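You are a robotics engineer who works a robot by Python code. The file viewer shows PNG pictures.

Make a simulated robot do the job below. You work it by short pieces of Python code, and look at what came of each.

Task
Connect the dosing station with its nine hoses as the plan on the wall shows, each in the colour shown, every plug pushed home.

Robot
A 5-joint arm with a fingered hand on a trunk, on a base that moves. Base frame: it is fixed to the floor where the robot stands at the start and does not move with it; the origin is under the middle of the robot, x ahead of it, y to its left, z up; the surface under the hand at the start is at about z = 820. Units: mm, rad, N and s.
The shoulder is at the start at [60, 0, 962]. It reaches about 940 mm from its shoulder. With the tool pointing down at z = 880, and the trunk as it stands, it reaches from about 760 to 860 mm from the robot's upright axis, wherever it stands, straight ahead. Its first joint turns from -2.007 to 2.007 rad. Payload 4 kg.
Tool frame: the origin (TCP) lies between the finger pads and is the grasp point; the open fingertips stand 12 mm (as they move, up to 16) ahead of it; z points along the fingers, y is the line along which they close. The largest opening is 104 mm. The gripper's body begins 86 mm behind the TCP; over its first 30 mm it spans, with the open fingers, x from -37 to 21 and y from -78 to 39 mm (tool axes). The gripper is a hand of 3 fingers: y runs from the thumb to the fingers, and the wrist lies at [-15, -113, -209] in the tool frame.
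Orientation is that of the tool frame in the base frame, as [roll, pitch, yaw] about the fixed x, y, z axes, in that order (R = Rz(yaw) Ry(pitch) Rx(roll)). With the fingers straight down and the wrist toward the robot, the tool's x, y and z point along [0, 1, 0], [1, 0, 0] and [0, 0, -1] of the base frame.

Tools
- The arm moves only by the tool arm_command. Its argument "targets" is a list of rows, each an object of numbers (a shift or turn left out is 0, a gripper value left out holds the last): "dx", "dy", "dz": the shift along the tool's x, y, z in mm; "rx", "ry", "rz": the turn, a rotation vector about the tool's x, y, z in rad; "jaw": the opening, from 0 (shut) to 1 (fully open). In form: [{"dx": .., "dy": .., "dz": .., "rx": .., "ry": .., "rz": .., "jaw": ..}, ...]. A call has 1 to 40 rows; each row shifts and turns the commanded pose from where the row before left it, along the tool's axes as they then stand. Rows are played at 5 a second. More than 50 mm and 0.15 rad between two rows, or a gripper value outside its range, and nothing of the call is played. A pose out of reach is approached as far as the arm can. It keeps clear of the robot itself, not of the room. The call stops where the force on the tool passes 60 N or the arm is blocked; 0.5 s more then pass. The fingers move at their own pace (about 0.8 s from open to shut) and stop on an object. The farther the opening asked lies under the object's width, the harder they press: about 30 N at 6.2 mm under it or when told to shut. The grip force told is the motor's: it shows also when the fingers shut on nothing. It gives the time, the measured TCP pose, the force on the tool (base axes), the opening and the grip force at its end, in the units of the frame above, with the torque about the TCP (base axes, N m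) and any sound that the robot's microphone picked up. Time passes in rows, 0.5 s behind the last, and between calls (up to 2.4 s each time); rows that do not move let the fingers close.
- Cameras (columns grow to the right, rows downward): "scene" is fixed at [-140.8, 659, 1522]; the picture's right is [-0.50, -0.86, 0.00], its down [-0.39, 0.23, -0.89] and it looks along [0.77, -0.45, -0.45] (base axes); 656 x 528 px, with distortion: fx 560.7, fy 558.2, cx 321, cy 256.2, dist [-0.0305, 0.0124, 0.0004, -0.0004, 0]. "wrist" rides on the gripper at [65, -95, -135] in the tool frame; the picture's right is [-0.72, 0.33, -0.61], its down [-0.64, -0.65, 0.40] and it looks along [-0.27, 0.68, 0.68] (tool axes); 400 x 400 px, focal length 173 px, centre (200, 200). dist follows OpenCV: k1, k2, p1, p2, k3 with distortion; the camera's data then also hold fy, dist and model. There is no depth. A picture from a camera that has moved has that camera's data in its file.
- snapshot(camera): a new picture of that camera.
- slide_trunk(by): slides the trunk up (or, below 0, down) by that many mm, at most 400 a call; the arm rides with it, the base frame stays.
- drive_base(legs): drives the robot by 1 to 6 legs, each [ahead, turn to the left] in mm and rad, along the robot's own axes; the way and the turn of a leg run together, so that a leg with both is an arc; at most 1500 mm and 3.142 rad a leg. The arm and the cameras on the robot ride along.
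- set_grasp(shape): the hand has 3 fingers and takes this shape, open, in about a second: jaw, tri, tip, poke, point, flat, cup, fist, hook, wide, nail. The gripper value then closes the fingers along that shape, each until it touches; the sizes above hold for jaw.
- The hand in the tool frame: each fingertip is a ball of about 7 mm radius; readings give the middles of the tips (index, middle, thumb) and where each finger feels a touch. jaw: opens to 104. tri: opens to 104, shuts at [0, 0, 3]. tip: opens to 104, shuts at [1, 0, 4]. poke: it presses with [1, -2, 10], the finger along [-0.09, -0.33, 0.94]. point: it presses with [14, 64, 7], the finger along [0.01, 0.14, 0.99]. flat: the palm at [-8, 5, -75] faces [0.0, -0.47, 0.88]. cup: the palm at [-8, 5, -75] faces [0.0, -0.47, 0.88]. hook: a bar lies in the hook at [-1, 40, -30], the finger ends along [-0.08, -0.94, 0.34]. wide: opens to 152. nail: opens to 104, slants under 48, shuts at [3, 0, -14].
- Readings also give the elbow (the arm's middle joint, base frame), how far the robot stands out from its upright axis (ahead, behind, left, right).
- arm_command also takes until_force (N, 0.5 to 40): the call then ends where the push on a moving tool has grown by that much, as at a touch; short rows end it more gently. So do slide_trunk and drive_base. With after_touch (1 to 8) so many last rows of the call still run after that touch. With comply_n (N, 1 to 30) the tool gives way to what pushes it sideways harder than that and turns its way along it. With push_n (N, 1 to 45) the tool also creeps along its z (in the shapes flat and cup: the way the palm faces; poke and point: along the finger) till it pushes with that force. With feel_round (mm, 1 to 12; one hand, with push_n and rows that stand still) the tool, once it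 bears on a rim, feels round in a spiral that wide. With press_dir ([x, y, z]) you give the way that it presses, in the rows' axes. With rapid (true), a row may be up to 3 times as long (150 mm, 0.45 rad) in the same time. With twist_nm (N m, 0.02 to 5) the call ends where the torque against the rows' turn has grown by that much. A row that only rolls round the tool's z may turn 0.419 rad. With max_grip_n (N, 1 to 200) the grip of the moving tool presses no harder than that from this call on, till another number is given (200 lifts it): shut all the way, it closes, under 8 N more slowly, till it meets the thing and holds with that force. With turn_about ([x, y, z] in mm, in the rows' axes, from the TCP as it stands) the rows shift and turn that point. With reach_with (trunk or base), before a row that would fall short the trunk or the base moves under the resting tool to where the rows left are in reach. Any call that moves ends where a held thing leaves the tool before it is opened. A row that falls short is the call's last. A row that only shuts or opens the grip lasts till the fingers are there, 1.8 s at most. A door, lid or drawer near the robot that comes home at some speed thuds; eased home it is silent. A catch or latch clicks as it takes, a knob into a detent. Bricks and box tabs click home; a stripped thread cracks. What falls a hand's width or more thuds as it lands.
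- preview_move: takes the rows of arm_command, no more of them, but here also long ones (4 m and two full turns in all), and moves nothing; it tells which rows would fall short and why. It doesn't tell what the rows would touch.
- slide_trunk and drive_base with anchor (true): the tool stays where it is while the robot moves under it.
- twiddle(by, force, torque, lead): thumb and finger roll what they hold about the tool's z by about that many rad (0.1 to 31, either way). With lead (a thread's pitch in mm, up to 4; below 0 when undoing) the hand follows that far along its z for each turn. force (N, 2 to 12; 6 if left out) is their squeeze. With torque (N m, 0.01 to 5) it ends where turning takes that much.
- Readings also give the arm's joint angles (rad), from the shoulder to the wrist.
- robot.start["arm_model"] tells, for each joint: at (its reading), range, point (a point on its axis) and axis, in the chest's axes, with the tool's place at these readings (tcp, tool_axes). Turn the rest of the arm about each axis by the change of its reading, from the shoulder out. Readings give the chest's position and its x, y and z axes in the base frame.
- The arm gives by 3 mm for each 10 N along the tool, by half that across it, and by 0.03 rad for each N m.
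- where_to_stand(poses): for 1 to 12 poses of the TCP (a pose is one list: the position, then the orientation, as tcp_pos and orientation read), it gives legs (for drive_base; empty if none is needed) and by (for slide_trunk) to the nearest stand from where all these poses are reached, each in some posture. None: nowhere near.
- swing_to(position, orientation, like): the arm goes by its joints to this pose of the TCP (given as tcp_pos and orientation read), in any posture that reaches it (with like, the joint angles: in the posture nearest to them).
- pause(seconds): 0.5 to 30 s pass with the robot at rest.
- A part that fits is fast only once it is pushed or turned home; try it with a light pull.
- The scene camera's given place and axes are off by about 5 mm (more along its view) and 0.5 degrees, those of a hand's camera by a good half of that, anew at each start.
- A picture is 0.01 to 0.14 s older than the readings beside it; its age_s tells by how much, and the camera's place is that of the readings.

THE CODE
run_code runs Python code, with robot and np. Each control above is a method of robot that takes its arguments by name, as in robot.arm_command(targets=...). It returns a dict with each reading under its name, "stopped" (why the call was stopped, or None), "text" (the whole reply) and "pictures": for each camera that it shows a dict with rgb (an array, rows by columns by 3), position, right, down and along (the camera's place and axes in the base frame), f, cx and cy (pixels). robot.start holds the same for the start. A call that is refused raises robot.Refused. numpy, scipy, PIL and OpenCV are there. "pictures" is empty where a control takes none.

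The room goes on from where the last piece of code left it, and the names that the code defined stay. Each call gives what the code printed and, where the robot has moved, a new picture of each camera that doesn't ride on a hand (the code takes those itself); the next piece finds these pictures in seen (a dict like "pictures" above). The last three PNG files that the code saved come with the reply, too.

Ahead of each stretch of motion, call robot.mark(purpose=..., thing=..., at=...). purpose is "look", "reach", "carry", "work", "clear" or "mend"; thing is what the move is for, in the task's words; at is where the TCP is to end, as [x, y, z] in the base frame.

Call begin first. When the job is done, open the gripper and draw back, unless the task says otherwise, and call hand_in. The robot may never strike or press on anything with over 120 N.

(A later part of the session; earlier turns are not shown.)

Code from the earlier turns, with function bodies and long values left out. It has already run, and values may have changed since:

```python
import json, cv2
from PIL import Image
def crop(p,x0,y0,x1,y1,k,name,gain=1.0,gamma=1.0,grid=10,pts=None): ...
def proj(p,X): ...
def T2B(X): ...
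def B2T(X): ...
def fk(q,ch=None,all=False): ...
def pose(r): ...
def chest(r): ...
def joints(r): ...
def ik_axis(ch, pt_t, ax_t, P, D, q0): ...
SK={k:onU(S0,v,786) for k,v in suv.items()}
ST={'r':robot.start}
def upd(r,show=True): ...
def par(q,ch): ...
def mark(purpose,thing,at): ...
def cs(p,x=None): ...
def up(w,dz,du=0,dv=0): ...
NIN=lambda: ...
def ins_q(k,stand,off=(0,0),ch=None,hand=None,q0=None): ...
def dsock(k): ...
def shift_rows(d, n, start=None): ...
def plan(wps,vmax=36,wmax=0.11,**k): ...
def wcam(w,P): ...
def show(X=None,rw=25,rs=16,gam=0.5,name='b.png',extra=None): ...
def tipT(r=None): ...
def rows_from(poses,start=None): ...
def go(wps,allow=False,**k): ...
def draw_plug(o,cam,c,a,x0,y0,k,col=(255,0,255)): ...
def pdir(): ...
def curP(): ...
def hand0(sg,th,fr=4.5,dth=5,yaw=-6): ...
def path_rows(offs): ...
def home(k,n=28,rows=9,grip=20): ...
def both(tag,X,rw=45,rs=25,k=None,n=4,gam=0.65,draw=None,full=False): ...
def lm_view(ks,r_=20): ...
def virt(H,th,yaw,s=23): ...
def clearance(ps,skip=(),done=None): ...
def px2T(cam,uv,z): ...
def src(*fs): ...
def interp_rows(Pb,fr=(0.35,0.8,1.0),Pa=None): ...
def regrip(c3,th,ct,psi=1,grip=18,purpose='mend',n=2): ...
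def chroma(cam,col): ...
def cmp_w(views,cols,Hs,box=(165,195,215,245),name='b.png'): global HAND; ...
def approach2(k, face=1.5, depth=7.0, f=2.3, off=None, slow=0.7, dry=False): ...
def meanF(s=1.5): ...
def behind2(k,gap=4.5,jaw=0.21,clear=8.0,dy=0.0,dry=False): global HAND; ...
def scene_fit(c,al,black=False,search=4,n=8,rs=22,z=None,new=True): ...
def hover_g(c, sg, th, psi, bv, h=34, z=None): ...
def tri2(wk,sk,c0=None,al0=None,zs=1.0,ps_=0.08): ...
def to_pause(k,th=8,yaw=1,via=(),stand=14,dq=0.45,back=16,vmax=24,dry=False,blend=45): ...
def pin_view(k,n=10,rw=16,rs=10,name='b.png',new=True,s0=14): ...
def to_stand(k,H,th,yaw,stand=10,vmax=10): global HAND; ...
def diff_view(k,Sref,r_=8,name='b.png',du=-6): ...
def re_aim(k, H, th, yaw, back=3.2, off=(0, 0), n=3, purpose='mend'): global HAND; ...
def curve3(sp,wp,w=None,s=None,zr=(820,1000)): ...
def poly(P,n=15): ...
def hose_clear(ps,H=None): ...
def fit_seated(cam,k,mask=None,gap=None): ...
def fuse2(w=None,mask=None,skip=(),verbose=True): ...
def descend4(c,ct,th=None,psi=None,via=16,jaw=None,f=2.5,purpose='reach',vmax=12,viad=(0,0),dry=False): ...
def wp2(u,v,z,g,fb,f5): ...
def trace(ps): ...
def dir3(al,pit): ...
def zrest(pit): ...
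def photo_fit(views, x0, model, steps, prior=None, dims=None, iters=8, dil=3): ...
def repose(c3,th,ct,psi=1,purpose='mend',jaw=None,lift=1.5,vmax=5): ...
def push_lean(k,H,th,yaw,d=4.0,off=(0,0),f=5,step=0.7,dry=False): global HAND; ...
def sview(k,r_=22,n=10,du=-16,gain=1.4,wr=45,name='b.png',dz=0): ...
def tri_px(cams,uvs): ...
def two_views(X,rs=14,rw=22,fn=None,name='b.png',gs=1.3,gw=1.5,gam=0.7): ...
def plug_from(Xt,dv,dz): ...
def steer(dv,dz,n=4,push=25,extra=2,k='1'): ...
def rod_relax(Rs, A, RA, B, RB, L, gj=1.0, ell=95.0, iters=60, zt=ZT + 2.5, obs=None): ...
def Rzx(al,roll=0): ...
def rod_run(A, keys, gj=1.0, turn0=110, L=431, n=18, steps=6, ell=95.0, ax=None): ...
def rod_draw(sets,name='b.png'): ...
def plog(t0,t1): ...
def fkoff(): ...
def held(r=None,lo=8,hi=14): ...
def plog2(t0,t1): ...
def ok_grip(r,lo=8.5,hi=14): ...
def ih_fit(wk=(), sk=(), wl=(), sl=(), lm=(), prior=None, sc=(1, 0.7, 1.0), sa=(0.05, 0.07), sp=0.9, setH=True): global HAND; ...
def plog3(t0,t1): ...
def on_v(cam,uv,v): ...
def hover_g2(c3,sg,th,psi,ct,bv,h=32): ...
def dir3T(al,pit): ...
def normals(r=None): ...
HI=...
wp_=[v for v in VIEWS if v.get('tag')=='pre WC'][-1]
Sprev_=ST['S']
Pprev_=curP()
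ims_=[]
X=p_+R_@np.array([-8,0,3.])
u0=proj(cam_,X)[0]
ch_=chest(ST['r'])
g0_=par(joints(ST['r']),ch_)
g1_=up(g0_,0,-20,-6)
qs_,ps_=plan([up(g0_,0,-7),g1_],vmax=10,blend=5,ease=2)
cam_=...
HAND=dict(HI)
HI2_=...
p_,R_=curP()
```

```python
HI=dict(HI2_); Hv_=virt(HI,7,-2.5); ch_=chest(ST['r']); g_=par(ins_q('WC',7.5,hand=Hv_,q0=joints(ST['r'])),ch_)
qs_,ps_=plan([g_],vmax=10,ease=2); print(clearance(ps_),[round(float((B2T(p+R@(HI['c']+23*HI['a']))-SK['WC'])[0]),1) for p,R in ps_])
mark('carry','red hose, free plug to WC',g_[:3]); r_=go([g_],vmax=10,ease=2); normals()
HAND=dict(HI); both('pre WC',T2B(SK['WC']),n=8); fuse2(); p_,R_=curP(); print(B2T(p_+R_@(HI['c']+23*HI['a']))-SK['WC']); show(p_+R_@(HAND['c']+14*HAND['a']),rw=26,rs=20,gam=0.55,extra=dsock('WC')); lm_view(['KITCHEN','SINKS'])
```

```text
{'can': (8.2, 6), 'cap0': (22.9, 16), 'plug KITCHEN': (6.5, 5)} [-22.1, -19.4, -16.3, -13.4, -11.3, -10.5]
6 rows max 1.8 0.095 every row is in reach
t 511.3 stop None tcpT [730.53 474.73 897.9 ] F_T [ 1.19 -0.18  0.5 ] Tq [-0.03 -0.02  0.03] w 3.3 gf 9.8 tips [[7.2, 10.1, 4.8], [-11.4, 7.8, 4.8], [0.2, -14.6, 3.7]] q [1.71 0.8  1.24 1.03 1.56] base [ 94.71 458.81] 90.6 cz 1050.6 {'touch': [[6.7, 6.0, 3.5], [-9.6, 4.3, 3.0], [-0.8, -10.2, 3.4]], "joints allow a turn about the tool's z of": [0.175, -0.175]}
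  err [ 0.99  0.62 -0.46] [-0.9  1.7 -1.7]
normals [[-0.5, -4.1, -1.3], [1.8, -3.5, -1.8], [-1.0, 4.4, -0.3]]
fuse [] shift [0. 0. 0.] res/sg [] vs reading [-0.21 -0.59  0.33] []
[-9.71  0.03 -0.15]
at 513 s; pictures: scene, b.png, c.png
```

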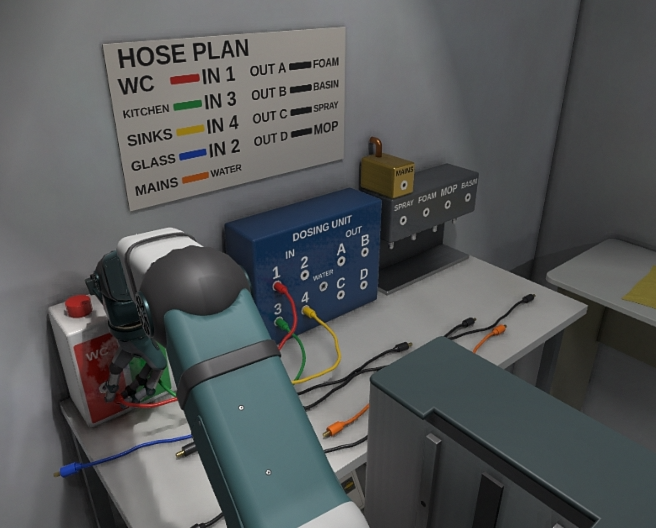

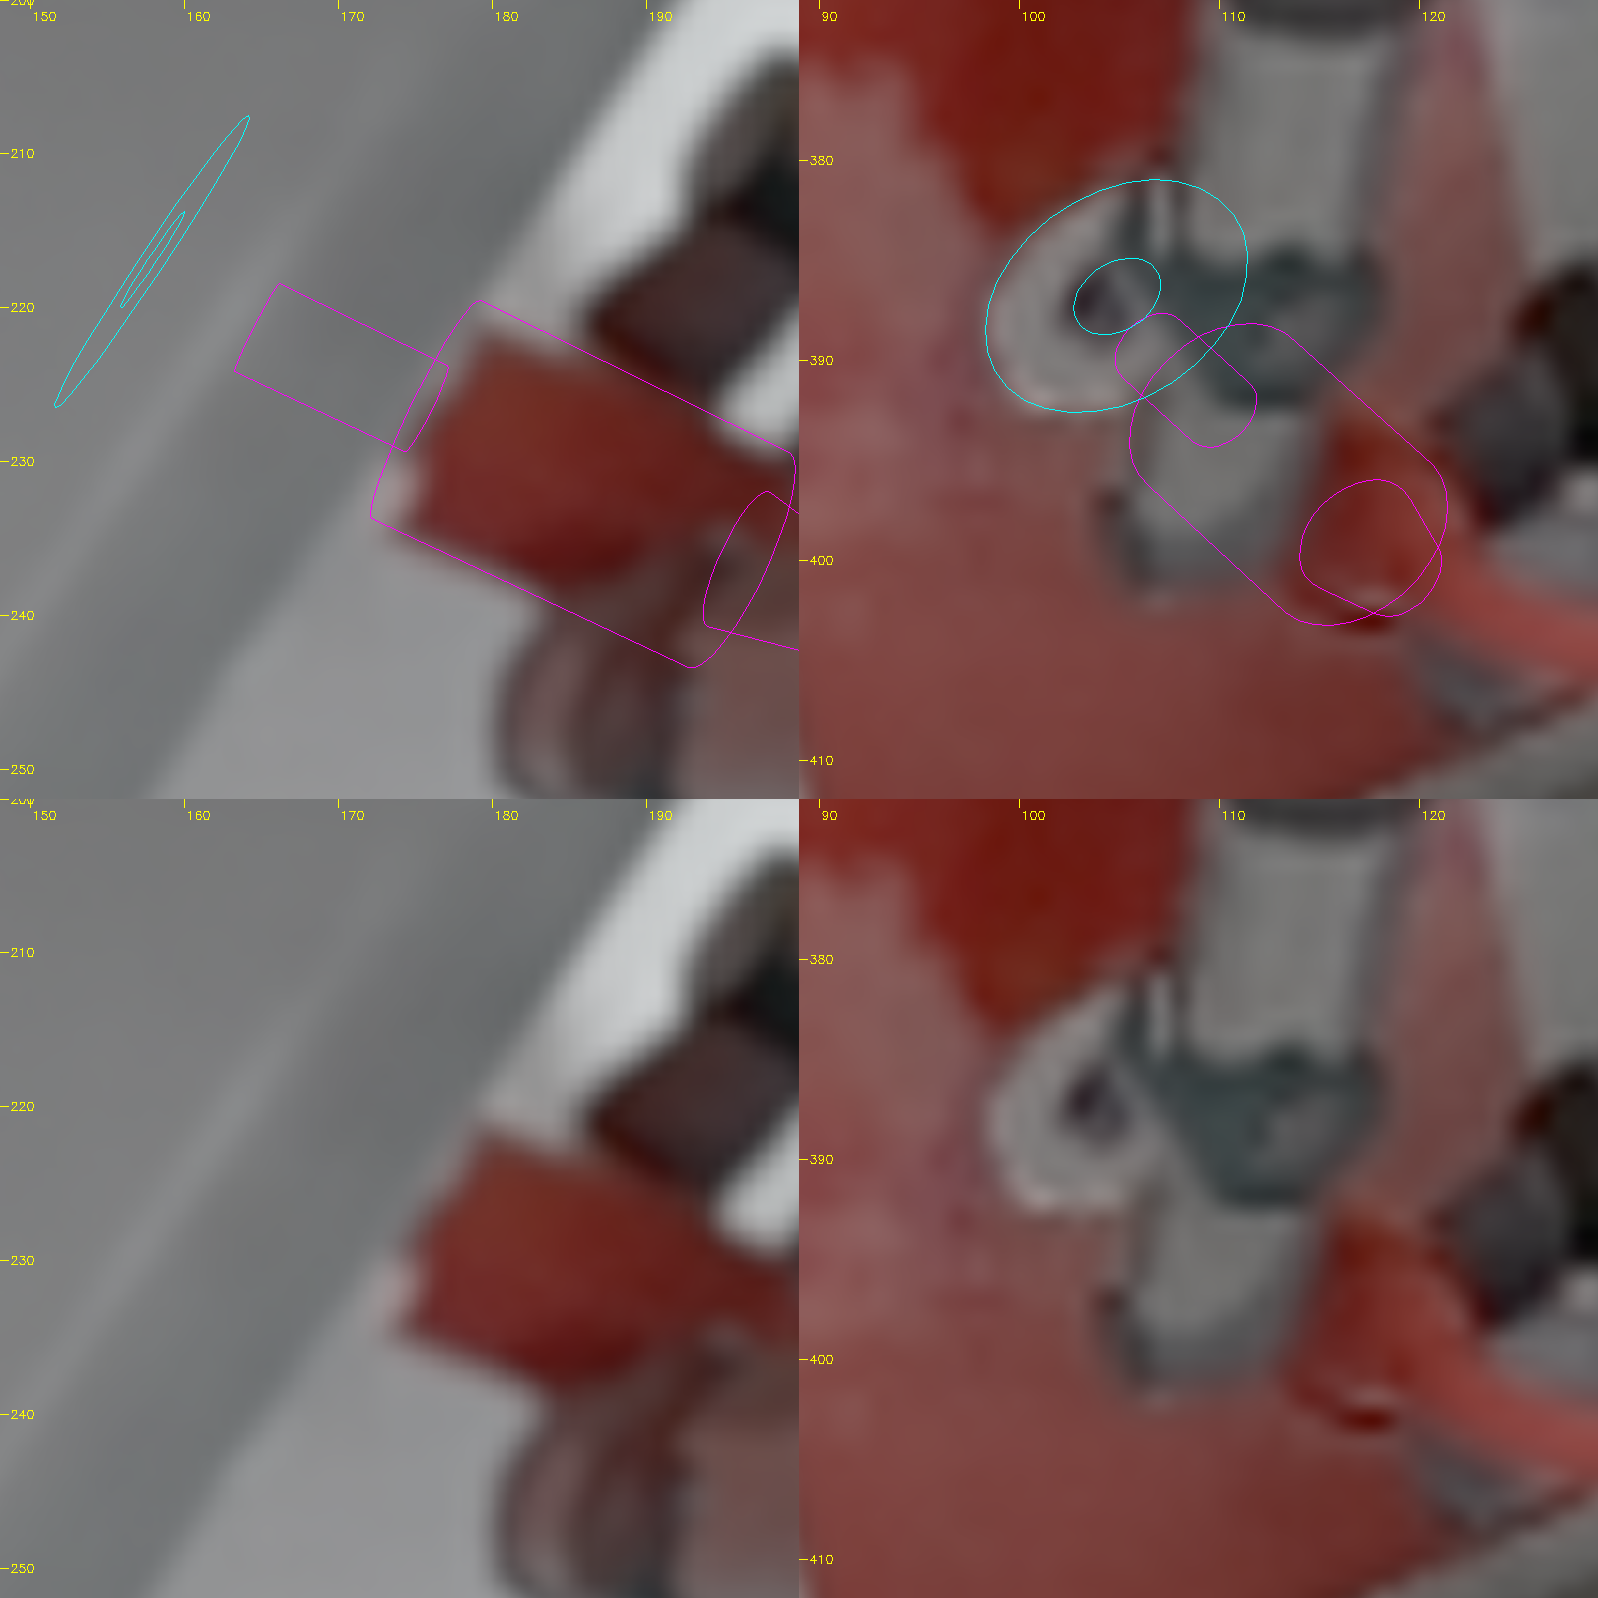

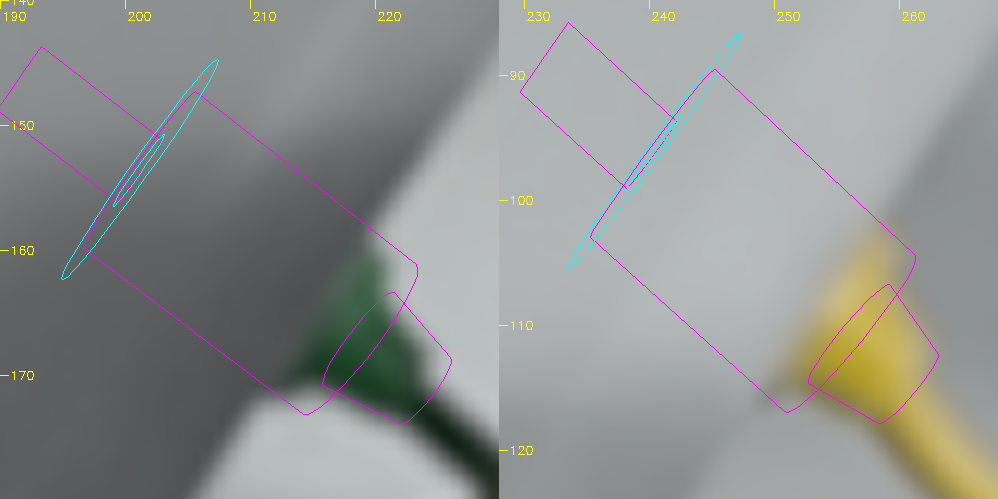

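```python
a_=np.array([21.7,-3.7,7.5]); HI=dict(c=np.array([6.4,-3.8,5.8]),a=a_/np.linalg.norm(a_))
w_=wcam(ST['W'],curP()); print([proj(w_,p_+R_@(HI['c']+s*HI['a']))[0].round(1) for s in (23,11,-5)], proj(cs(ST['S']),p_+R_@(HI['c']-17*HI['a'])))
HAND=virt(HI,7,-2.5)
t_=approach2('WC',face=3,depth=9,off=(0,0),f=2.6,slow=0.9); normals()
```

```text
[array([164.9, 224.1]), array([175.9, 228.1]), array([190.1, 233.3])] [[118.99 399.33]]
side corr [-2.65  1.52] turn [-0.44 -0.04]
11 rows, slow from 4 {'can': (6.7, 11), 'cap0': (21.7, 16), 'plug KITCHEN': (2.3, 4)}
t 515.5 stop stopped in row 11: the force on the tool changed by as much as was asked; the commanded pose now lies on the row's line, as far along as the tool got tcpT [744.15 469.89 900.8 ] F_T [-0.24 -0.27 -0.7 ] Tq [-0.01 -0.01  0.06] w 3.3 gf 14.2 tips [[5.8, 10.0, 4.1], [-11.4, 7.8, 4.8], [-3.0, -15.2, 4.0]] q [1.71 0.84 1.16 1.07 1.55] base [ 94.71 458.81] 90.6 cz 1050.6 {'touch': [[5.7, 5.3, 4.6], [-9.9, 3.8, 2.4], [-1.9, -10.0, 4.1]], "joints allow a turn about the tool's z of": [0.175, -0.175], 'stopped in row 11': "the force on the tool changed by as much as was asked; the commanded pose now lies on the row's line, as far along as the tool got"}
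tip-socket [ 6.63 -1.58  0.97]
normals [[-0.1, -4.7, 0.5], [1.5, -4.0, -2.4], [1.1, 5.2, 0.1]]
at 516 s; pictures: scene
```

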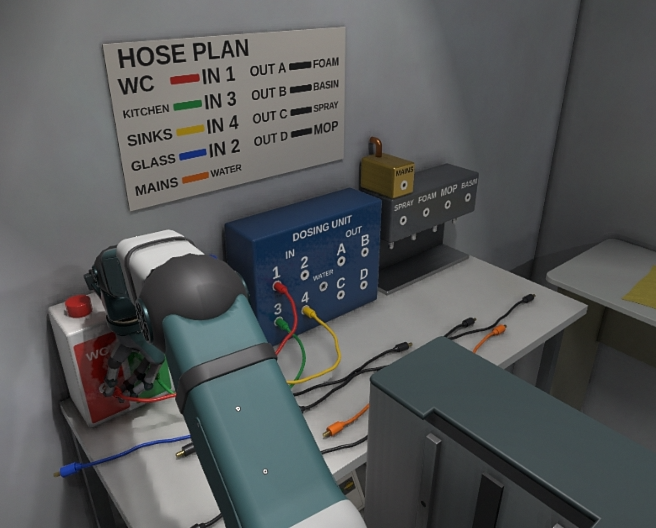

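```python
both('at WC3',T2B(SK['WC']),n=16); fuse2(); p_,R_=curP(); print(tipT()[0]-SK['WC'],B2T(p_))
def sc_view(k,H,rr=17,gain=2.2,name='b.png',S=None):
    p_,R_=curP(); cam_=cs(S or ST['S']); c_=proj(cam_,T2B(SK[k]+[-12,0,0]))[0].round(); kk_=400/rr
    o_=crop(cam_,c_[0]-rr,c_[1]-rr,c_[0]+rr,c_[1]+rr,kk_,None,gamma=0.85,gain=gain,grid=5)[:799,:799]; o2_=o_.copy()
    draw_plug(o2_,cam_,p_+R_@H['c'],R_@H['a'],c_[0]-rr,c_[1]-rr,kk_); dsock(k)(o2_,cam_,c_[0]-rr,c_[1]-rr,kk_); Image.fromarray(np.hstack([o_,o2_])).save(name)
sc_view('WC',HI)
```

```text
fuse [] shift [0. 0. 0.] res/sg [] vs reading [-0.51  0.75 -0.79] []
[ 6.13 -0.83  0.21] [743.64 470.64 900.01]
at 516 s; pictures: b.png
```

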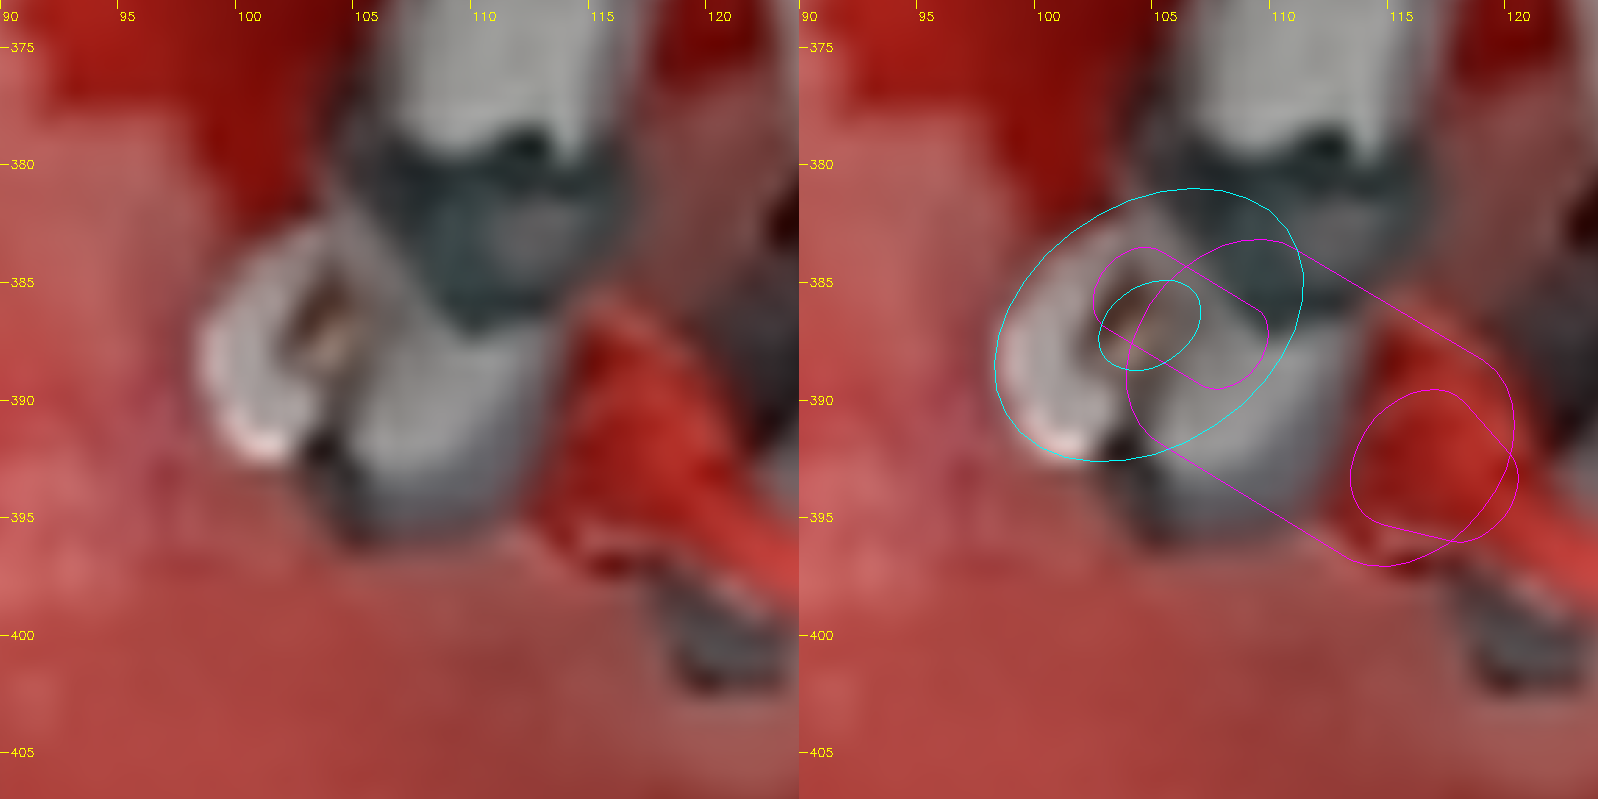

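```python
def straighten(k,c,th,yaw,push=6,n=5,extra=2,grip=None,frac=1.0):
    # bring the gripped point c (tool axes) onto the socket's axis under a light push
    global HAND
    sg=np.sign(HAND['a'][0]); H=dict(c=np.array(c,float),a=hand0(sg,th,dth=0,yaw=yaw)['a']); p,R=curP(); o=-(B2T(p+R@H['c'])-SK[k])*[0,1,1]*frac; print('shift',o)
    ch=chest(ST['r']); q=joints(ST['r']); pf,Rf=fk(q,ch); P=pf+Rf@H['c']; D=Rf@H['a']; dD=NIN()-R@H['a']; ps=[]
    for i in range(n):
        fr=(i+1)/n; Di=D+dD*fr; Di/=np.linalg.norm(Di); q,e=ik_axis(ch,H['c'],H['a'],P+T2B(o*fr),Di,q); assert e<0.05; ps.append(fk(q,ch))
    mark('work','push the plug into '+k,ps[-1][0]+NIN()*5); kw={} if grip is None else dict(max_grip_n=grip)
    r=upd(robot.arm_command(targets=rows_from(ps,start=(pf,Rf))+[{}]*extra,push_n=push,press_dir=pdir(),**kw)); HAND=H
    print('HEARD',r.get('heard'),'tip-socket',tipT()[0]-SK[k]); normals(); return r
r_=straighten('WC',[6.4,-3.4,5.0],7,-2.5,push=6)
both('at WC4',T2B(SK['WC']),n=12); fuse2(); sc_view('WC',HAND)
```

```text
shift [ 0.    6.46 -2.85]
t 517.1 stop None tcpT [744.33 473.7  897.5 ] F_T [-4.35 -4.59  1.4 ] Tq [ 0.02 -0.01 -0.11] w 2.3 gf 15.1 tips [[7.2, 10.0, 4.8], [-12.6, 7.8, 4.7], [-2.6, -14.5, 3.2]] q [1.7  0.85 1.15 1.07 1.56] base [ 94.71 458.81] 90.6 cz 1050.6 {'mean force': [-3.81, -5.65, 1.24], 'touch': [[6.3, 5.7, 5.5], [-10.7, 3.9, 2.8], [-2.0, -10.7, 3.6]], "joints allow a turn about the tool's z of": [0.175, -0.175]}
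HEARD None tip-socket [ 7.35 -3.68  0.34]
normals [[-0.9, -4.3, 0.7], [1.9, -3.9, -1.9], [0.6, 3.8, 0.4]]
fuse [] shift [0. 0. 0.] res/sg [] vs reading [-0.15  0.63  0.38] []
at 517 s; pictures: scene, b.png
```

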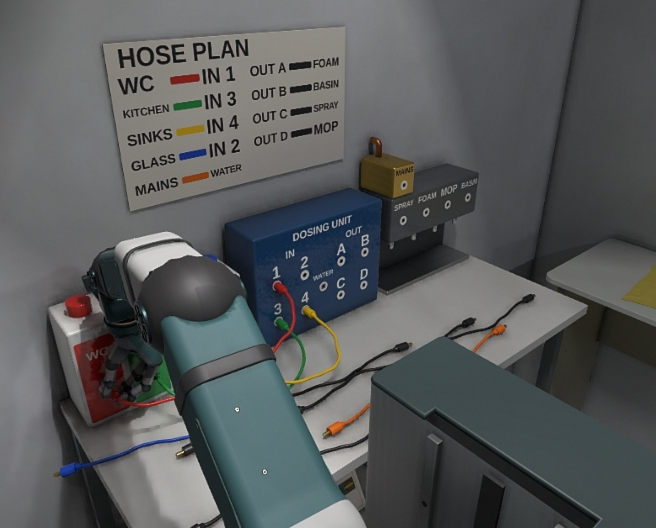

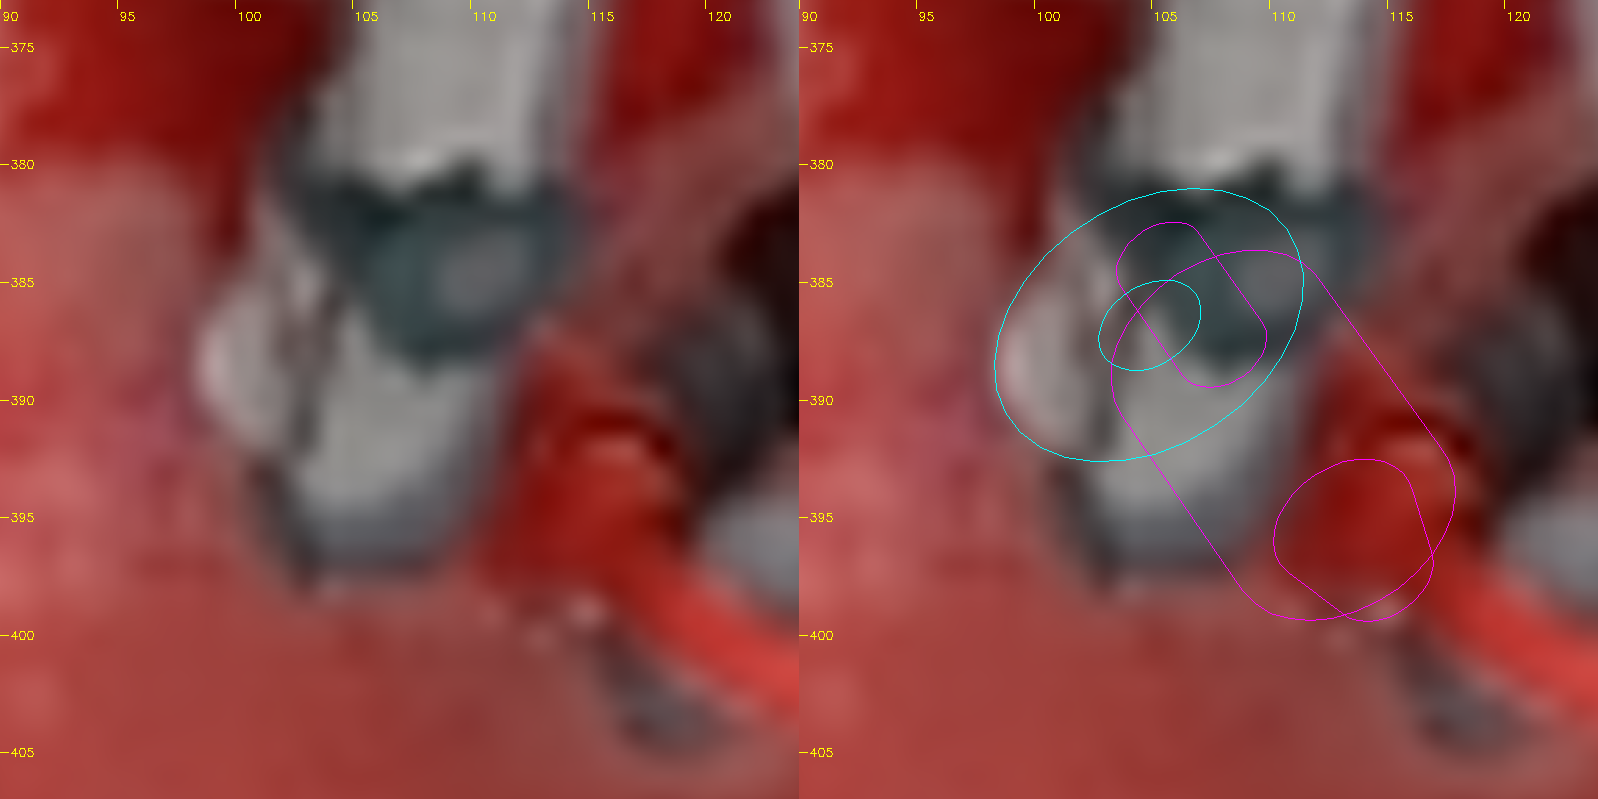

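```python
r_=straighten('WC',[6.0,-3.6,5.4],13,-8,push=14,n=4,extra=2,frac=0.4,grip=18)
both('at WC5',T2B(SK['WC']),n=12); fuse2(); sc_view('WC',HAND); print(clearance([curP()]))
```

```text
shift [ 0.    0.94 -0.2 ]
t 518.6 stop None tcpT [748.66 478.8  897.4 ] F_T [-12.18  -3.48  -0.3 ] Tq [-0.03  0.02  0.01] w 2.3 gf 18.0 tips [[5.4, 10.5, 5.0], [-11.3, 9.9, 5.9], [-2.2, -14.2, 3.1]] q [1.69 0.83 1.19 1.02 1.7 ] base [ 94.71 458.81] 90.6 cz 1049.7 {'mean force': [-10.01, -4.81, 0.2], 'touch': [[6.3, 6.4, 4.6], [-8.9, 4.7, 4.8], [-2.1, -9.4, 3.1]], "joints allow a turn about the tool's z of": [0.0, -0.349]}
HEARD None tip-socket [12.    1.37  0.28]
normals [[0.9, -4.1, -0.4], [2.4, -5.2, -1.1], [0.1, 4.8, 0.0]]
fuse [] shift [0. 0. 0.] res/sg [] vs reading [ 0.07 -1.05  0.29] []
{'can': (8.3, 0), 'cap0': (20.2, 16), 'plug KITCHEN': (7.8, 4)}
at 519 s; pictures: scene, b.png
```

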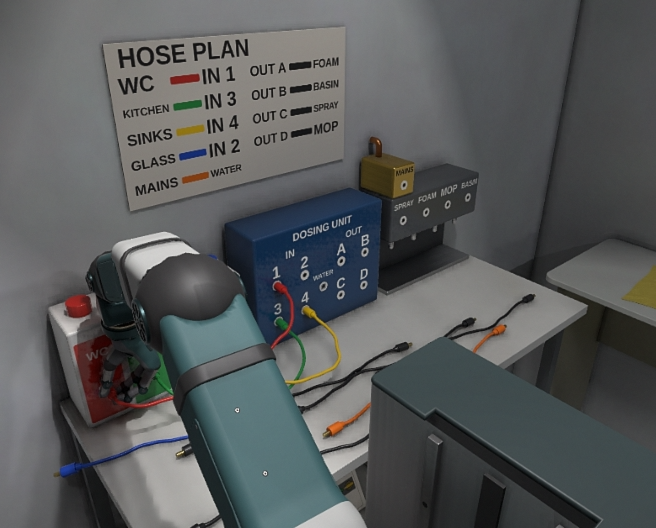

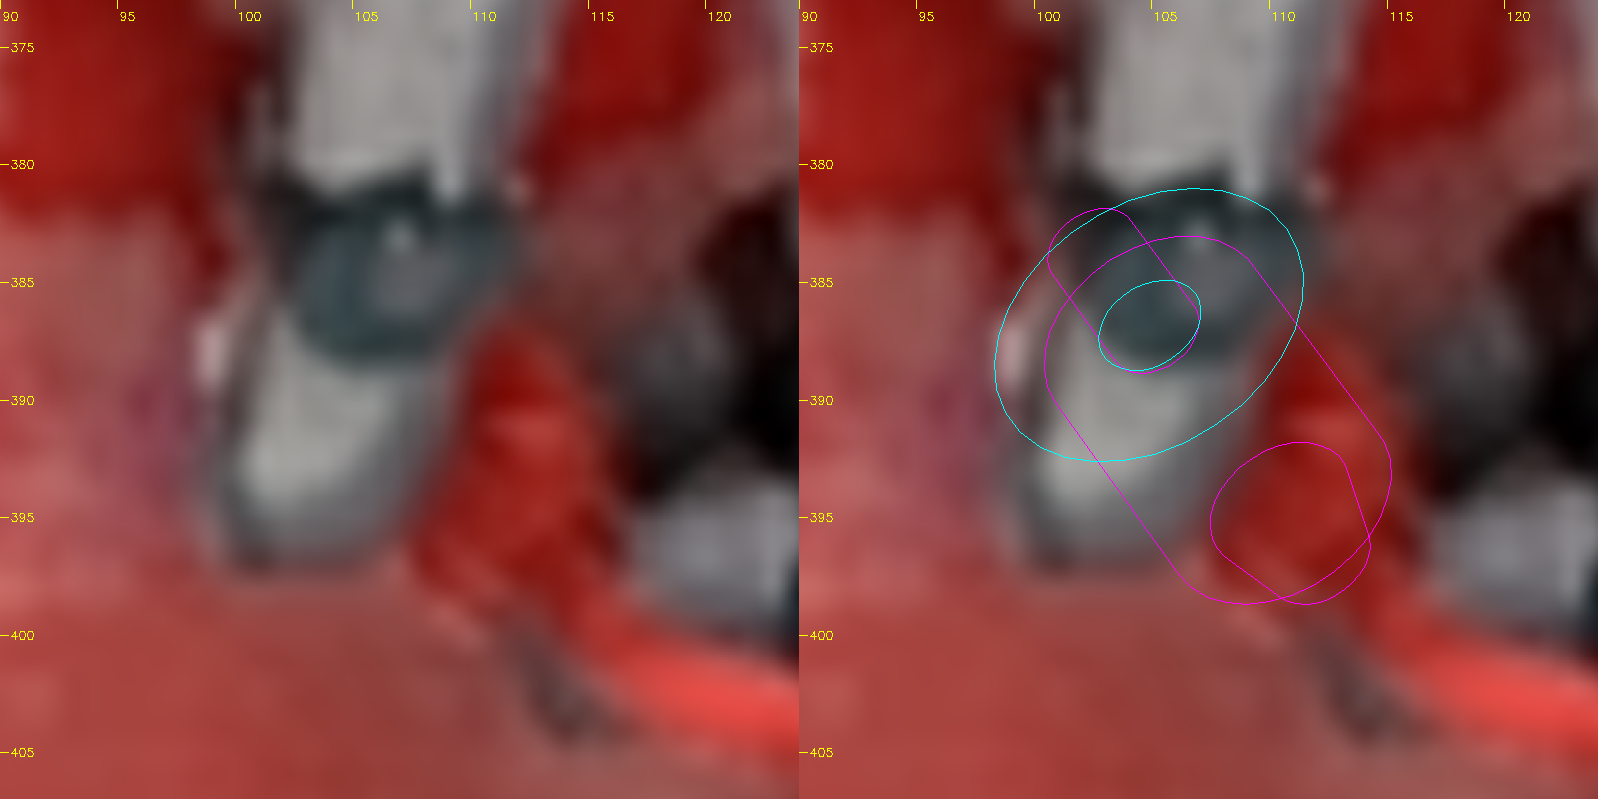

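```python
def home2(k,dv=0,dz=0,n=28,rows=6,grip=26):
    d=T2B([0,dv,dz]); rw=(shift_rows(d,1) if dv or dz else [{}])+[{}]*(rows-1)
    mark('work','push the plug home in '+k,pose(ST['r'])[0]+NIN()*4)
    r=upd(robot.arm_command(targets=rw,push_n=n,press_dir=pdir(),max_grip_n=grip)); print('HEARD',r.get('heard'),'tip-socket',tipT()[0]-SK[k]); normals(); return r
r_=home2('WC',dv=-0.8)
```

```text
t 520.2 stop None tcpT [750.91 477.64 896.  ] F_T [-27.66  -2.19  -1.5 ] Tq [-0.05  0.22 -0.09] w 1.8 gf 26.2 tips [[6.0, 9.9, 4.9], [-8.8, 8.7, 6.5], [-5.7, -14.1, 2.8]] q [1.7  0.85 1.16 1.05 1.7 ] base [ 94.71 458.81] 90.6 cz 1049.5 {'mean force': [-22.91, -6.16, -1.82], 'touch': [[5.8, 5.8, 4.1], [-6.9, 7.1, 6.1], [-4.2, -8.9, 3.3]], "joints allow a turn about the tool's z of": [0.0, -0.349]}
HEARD None tip-socket [14.25  0.08 -1.46]
normals [[-0.2, -4.1, -0.8], [1.9, -1.6, -0.4], [1.5, 5.2, 0.5]]
at 520 s; pictures: scene
```

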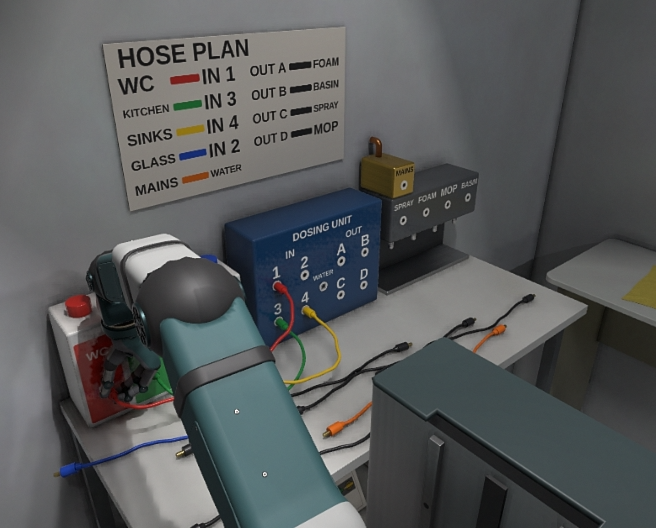

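```python
r_=home2('WC',dv=-1.5,n=34,rows=5,grip=28)
both('at WC6',T2B(SK['WC']),n=12); fuse2(); sc_view('WC',HAND)
```

```text
t 521.5 stop None tcpT [757.61 475.8  894.9 ] F_T [-26.4   -0.57  -1.9 ] Tq [ 0.01  0.19 -0.14] w 1.3 gf 27.7 tips [[4.5, 7.5, 4.5], [-6.4, 11.1, 5.9], [-10.8, -12.7, 2.2]] q [1.7  0.88 1.11 1.07 1.7 ] base [ 94.71 458.81] 90.6 cz 1049.5 {'mean force': [-23.99, -4.76, -1.78], 'touch': [[4.6, 5.8, 4.8], [-4.9, 7.1, 5.0], [-10.4, -9.4, 2.5]], "joints allow a turn about the tool's z of": [0.0, -0.349]}
HEARD None tip-socket [20.96 -1.83 -2.56]
normals [[0.1, -1.7, 0.3], [1.5, -4.0, -0.9], [0.4, 3.3, 0.3]]
fuse [] shift [0. 0. 0.] res/sg [] vs reading [-0.3  -0.02 -0.03] []
at 522 s; pictures: scene, b.png
```

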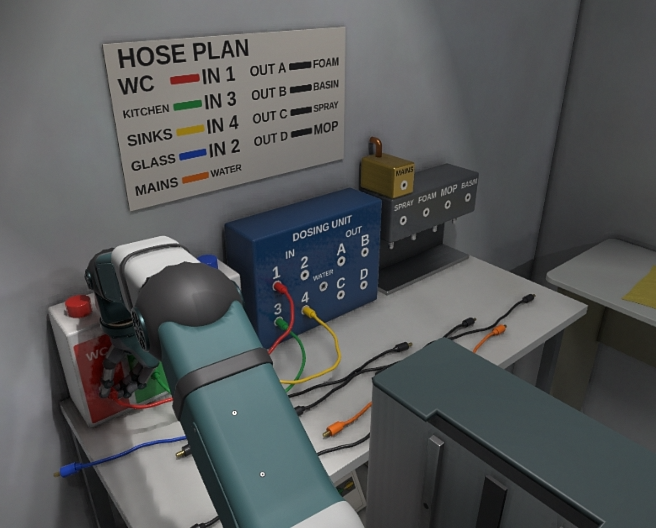

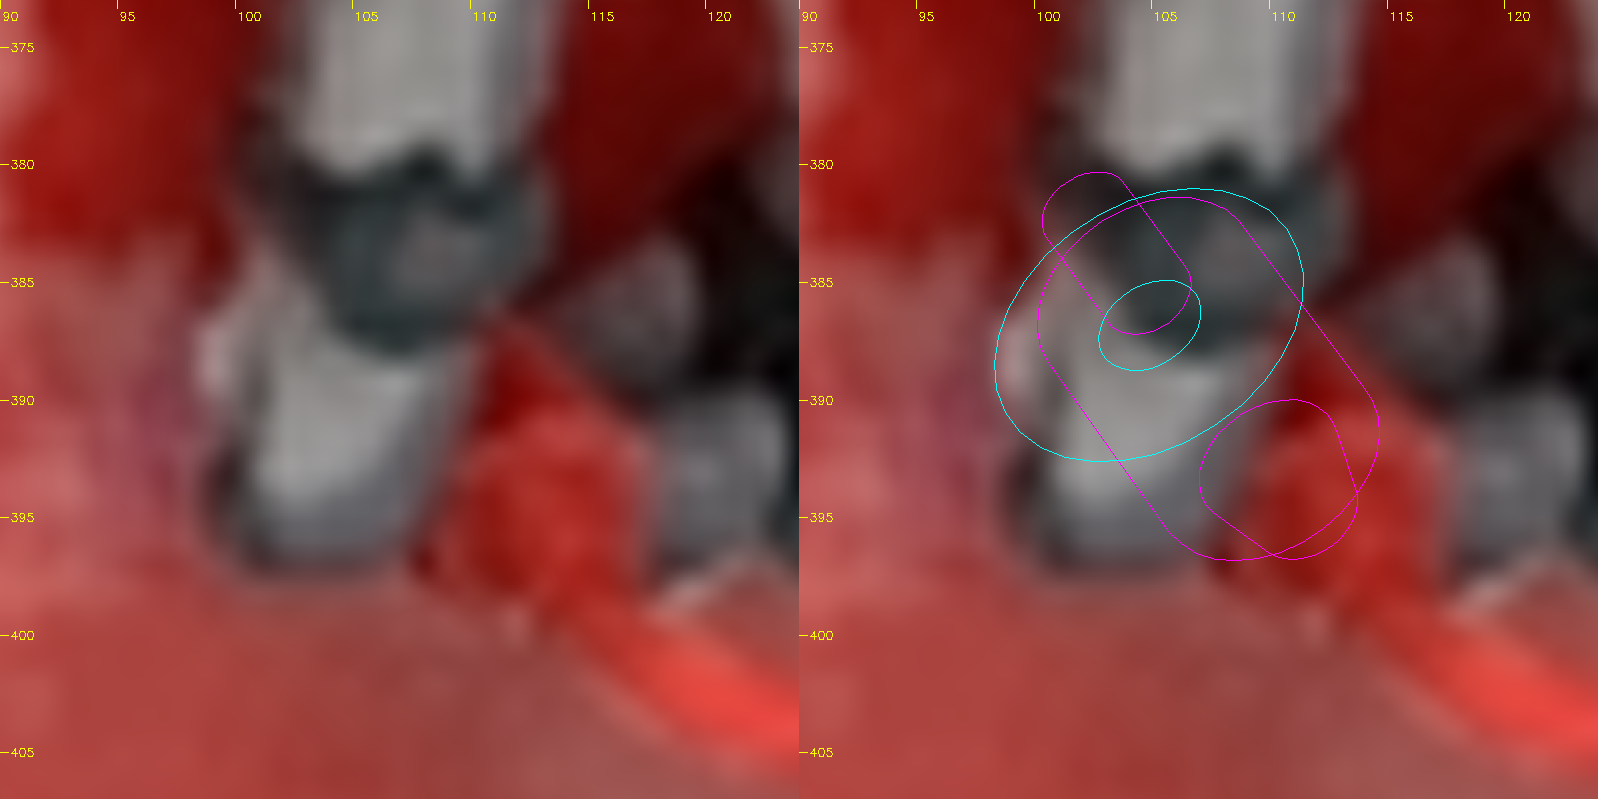

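```python
rows_=shift_rows(-NIN()*12,2); rows_[0]['jaw']=0.23
mark('work','push the plug home in WC',pose(ST['r'])[0]-NIN()*25)
r_=upd(robot.arm_command(targets=rows_+[{}]))
both('WC7',T2B(SK['WC']),n=12); fuse2(); sc_view('WC',HAND); print(tipT()[0]-SK['WC'])
```

```text
t 522.6 stop None tcpT [755.05 476.9  895.6 ] F_T [0.14 0.28 0.3 ] Tq [0.   0.   0.02] w 26.5 gf 0.0 tips [[6.1, 18.3, 4.0], [-9.2, 20.6, 3.7], [-2.7, -21.1, 3.4]] q [1.7  0.85 1.17 1.03 1.7 ] base [ 94.71 458.81] 90.6 cz 1049.3 {"joints allow a turn about the tool's z of": [0.0, -0.349]}
fuse [] shift [0. 0. 0.] res/sg [] vs reading [-1.09 -0.32  0.42] []
[17.33 -1.08 -1.05]
at 523 s; pictures: scene, b.png
```

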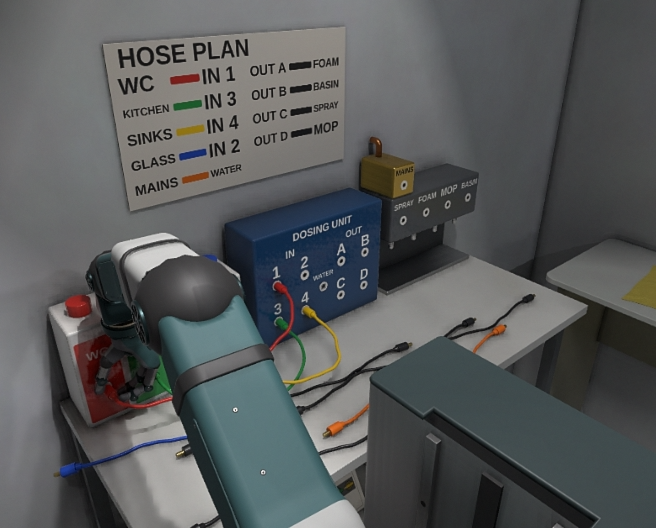

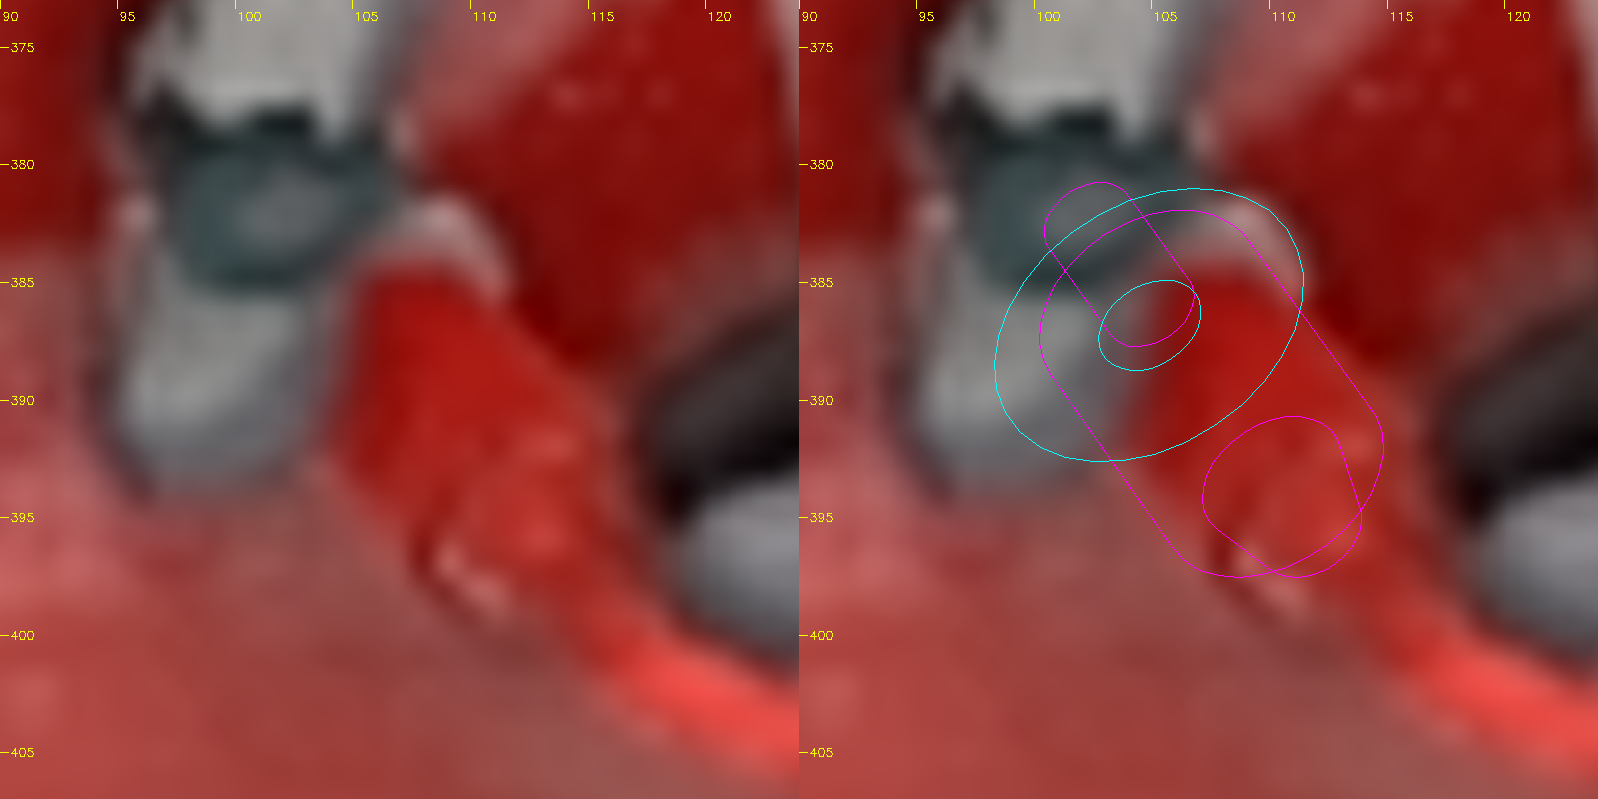

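```python
def behind3(k,gap=5.5,off=(0,0),clear=8.5,fz=2.6,fy=1.0,th=None,yaw=None,vmax=12):
    global HAND
    sg=np.sign(HAND['a'][0]); p,R=curP(); a=R.T@NIN() if th is None else hand0(sg,th,dth=0,yaw=yaw)['a']
    f=np.array([6.0 if sg>0 else -11.2,fy,fz]); H=dict(c=f+a*(11+clear),a=a); ch=chest(ST['r']); o=fkoff()
    q=ins_q(k,-(14.4-gap)+o[0],off=(off[0]-o[1],off[1]-o[2]),hand=H,q0=joints(ST['r'])); g=par(q,ch)
    mark('work','push the plug home in '+k,g[:3]); r=go([g],vmax=vmax,ease=1.5); HAND=H; return r
r_=behind3('WC',gap=5.5,off=(-1.5,0),th=10,yaw=-6)
def bview(k,gap=5,name='b.png'):
    both('behind '+k,T2B(SK[k]),n=10); fuse2(); p_,R_=curP()
    def f_(o,cam,x0,y0,kk):
        dsock(k)(o,cam,x0,y0,kk); draw_plug(o,cam,T2B(SK[k])-NIN()*(11.6+gap),NIN(),x0,y0,kk)
        for t in ST['r']['fingertips']:
            u=proj(cam,p_+R_@np.array(t))[0]; cv2.drawMarker(o,tuple(((u-[x0,y0])*kk).round().astype(int)),(0,255,0),0,14,1)
        u=proj(cam,p_+np.array([[6,0,4],[0,0,4],[-11,0,4.]])@R_.T)
        for x in u: cv2.drawMarker(o,tuple(((x-[x0,y0])*kk).round().astype(int)),(255,255,0),1,8,1)
    two_views(SK[k]+[-28,0,0],rs=20,rw=28,fn=f_,gs=1.8,gw=1.3,name=name)
bview('WC',5.5)
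```

```text
4 rows max 9.8 0.022 every row is in reach
t 523.8 stop None tcpT [727.99 481.9  897.4 ] F_T [-0.11 -0.08  0.5 ] Tq [-0.01  0.01 -0.01] w 25.7 gf 0.0 tips [[6.1, 18.3, 4.0], [-10.8, 18.9, 4.6], [0.1, -20.3, 3.0]] q [1.69 0.78 1.28 1.   1.64] base [ 94.71 458.81] 90.6 cz 1049.3 {"joints allow a turn about the tool's z of": [0.0, -0.175]}
  err [ 0.84 -0.11 -0.01] [-1.2 -6.3  1.9]
fuse [] shift [0. 0. 0.] res/sg [] vs reading [ 0.19  0.2  -0.08] []
at 524 s; pictures: scene, b.png
```

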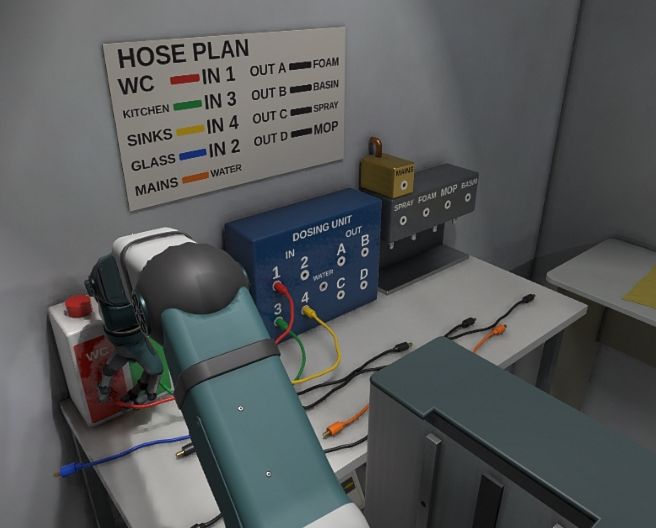

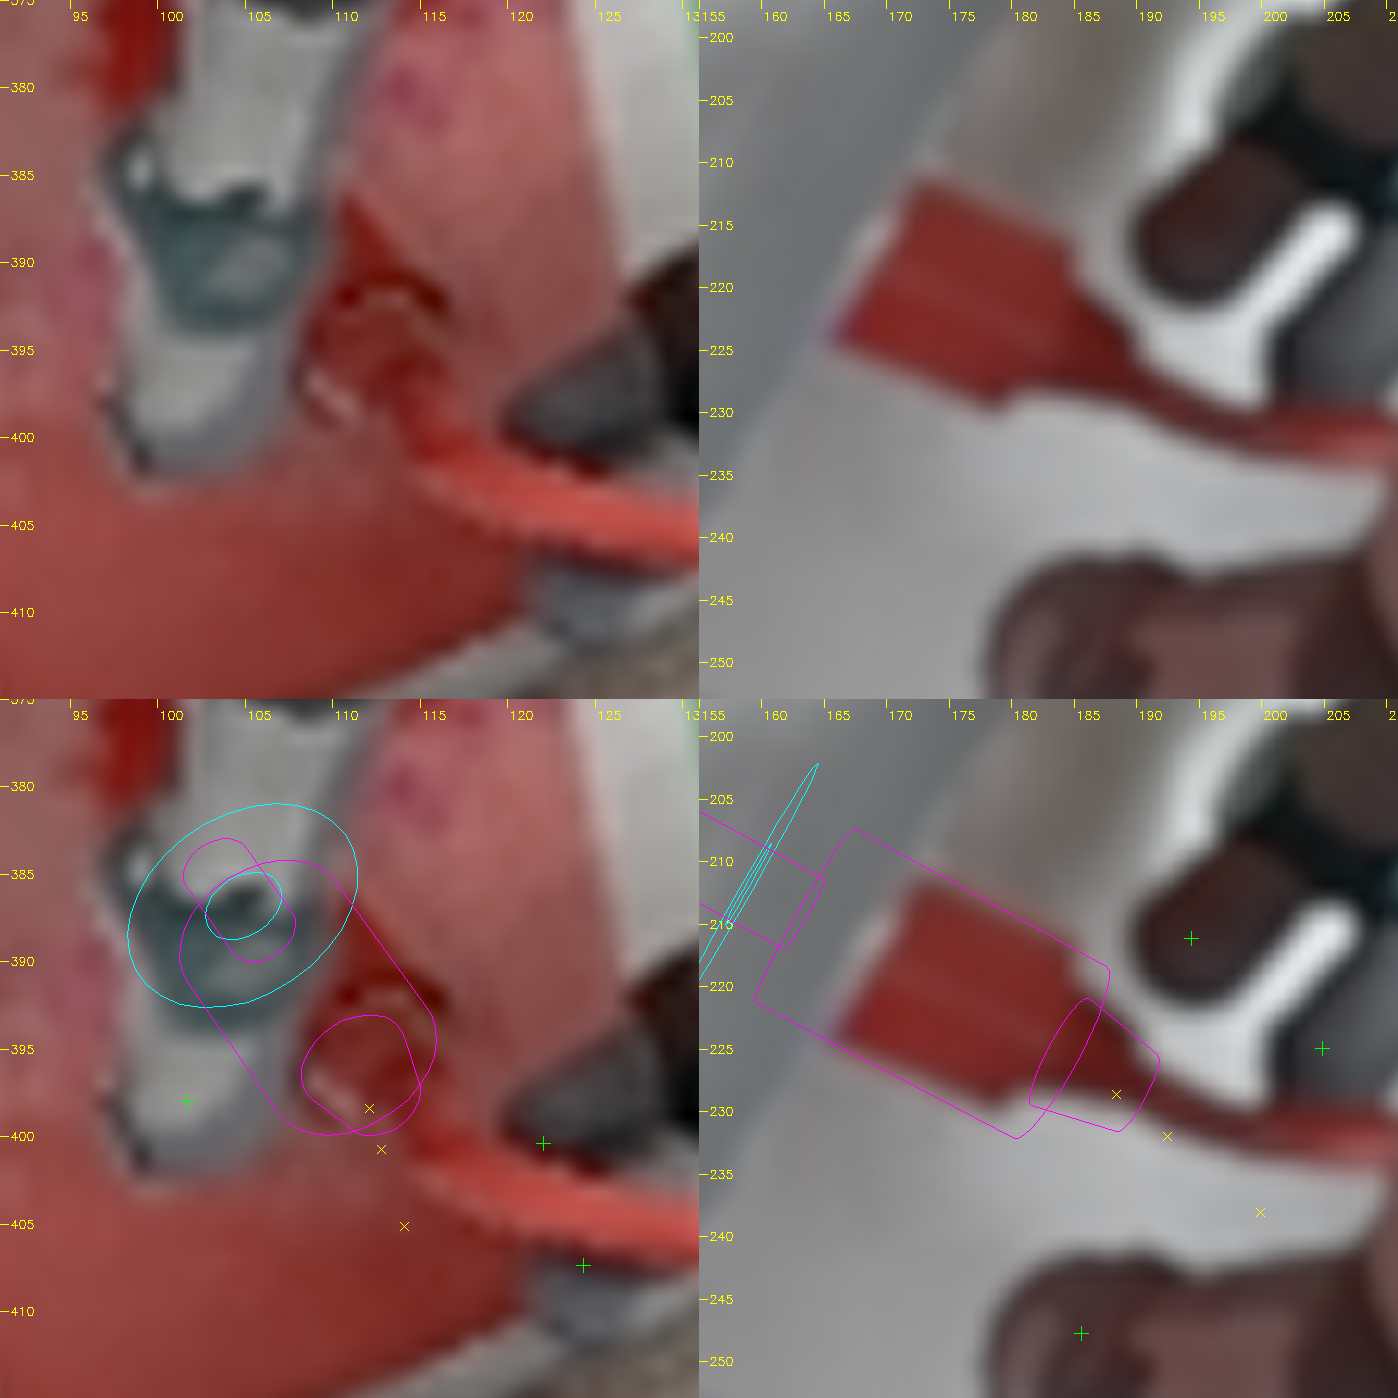

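```python
r_=home('WC',n=32,rows=7,grip=22); normals()
```

```text
t 528.0 stop None tcpT [741.07 481.39 895.8 ] F_T [-29.92   0.89  -0.1 ] Tq [-0.01  0.09 -0.06] w 0.0 gf 21.8 tips [[4.4, 8.7, 4.4], [-12.4, 2.6, 4.9], [-5.2, -7.0, 1.9]] q [1.69 0.84 1.18 1.06 1.65] base [ 94.71 458.81] 90.6 cz 1049.6 {'mean force': [-29.07, -4.7, -0.01], 'touch': [[6.5, 6.2, 4.2], None, [-1.4, -4.1, 2.1]], "joints allow a turn about the tool's z of": [0.0, -0.175], 'heard': 'snap'}
HEARD snap
normals [[2.1, -2.5, -0.2], None, [3.8, 2.9, 0.2]]
at 528 s; pictures: scene
```

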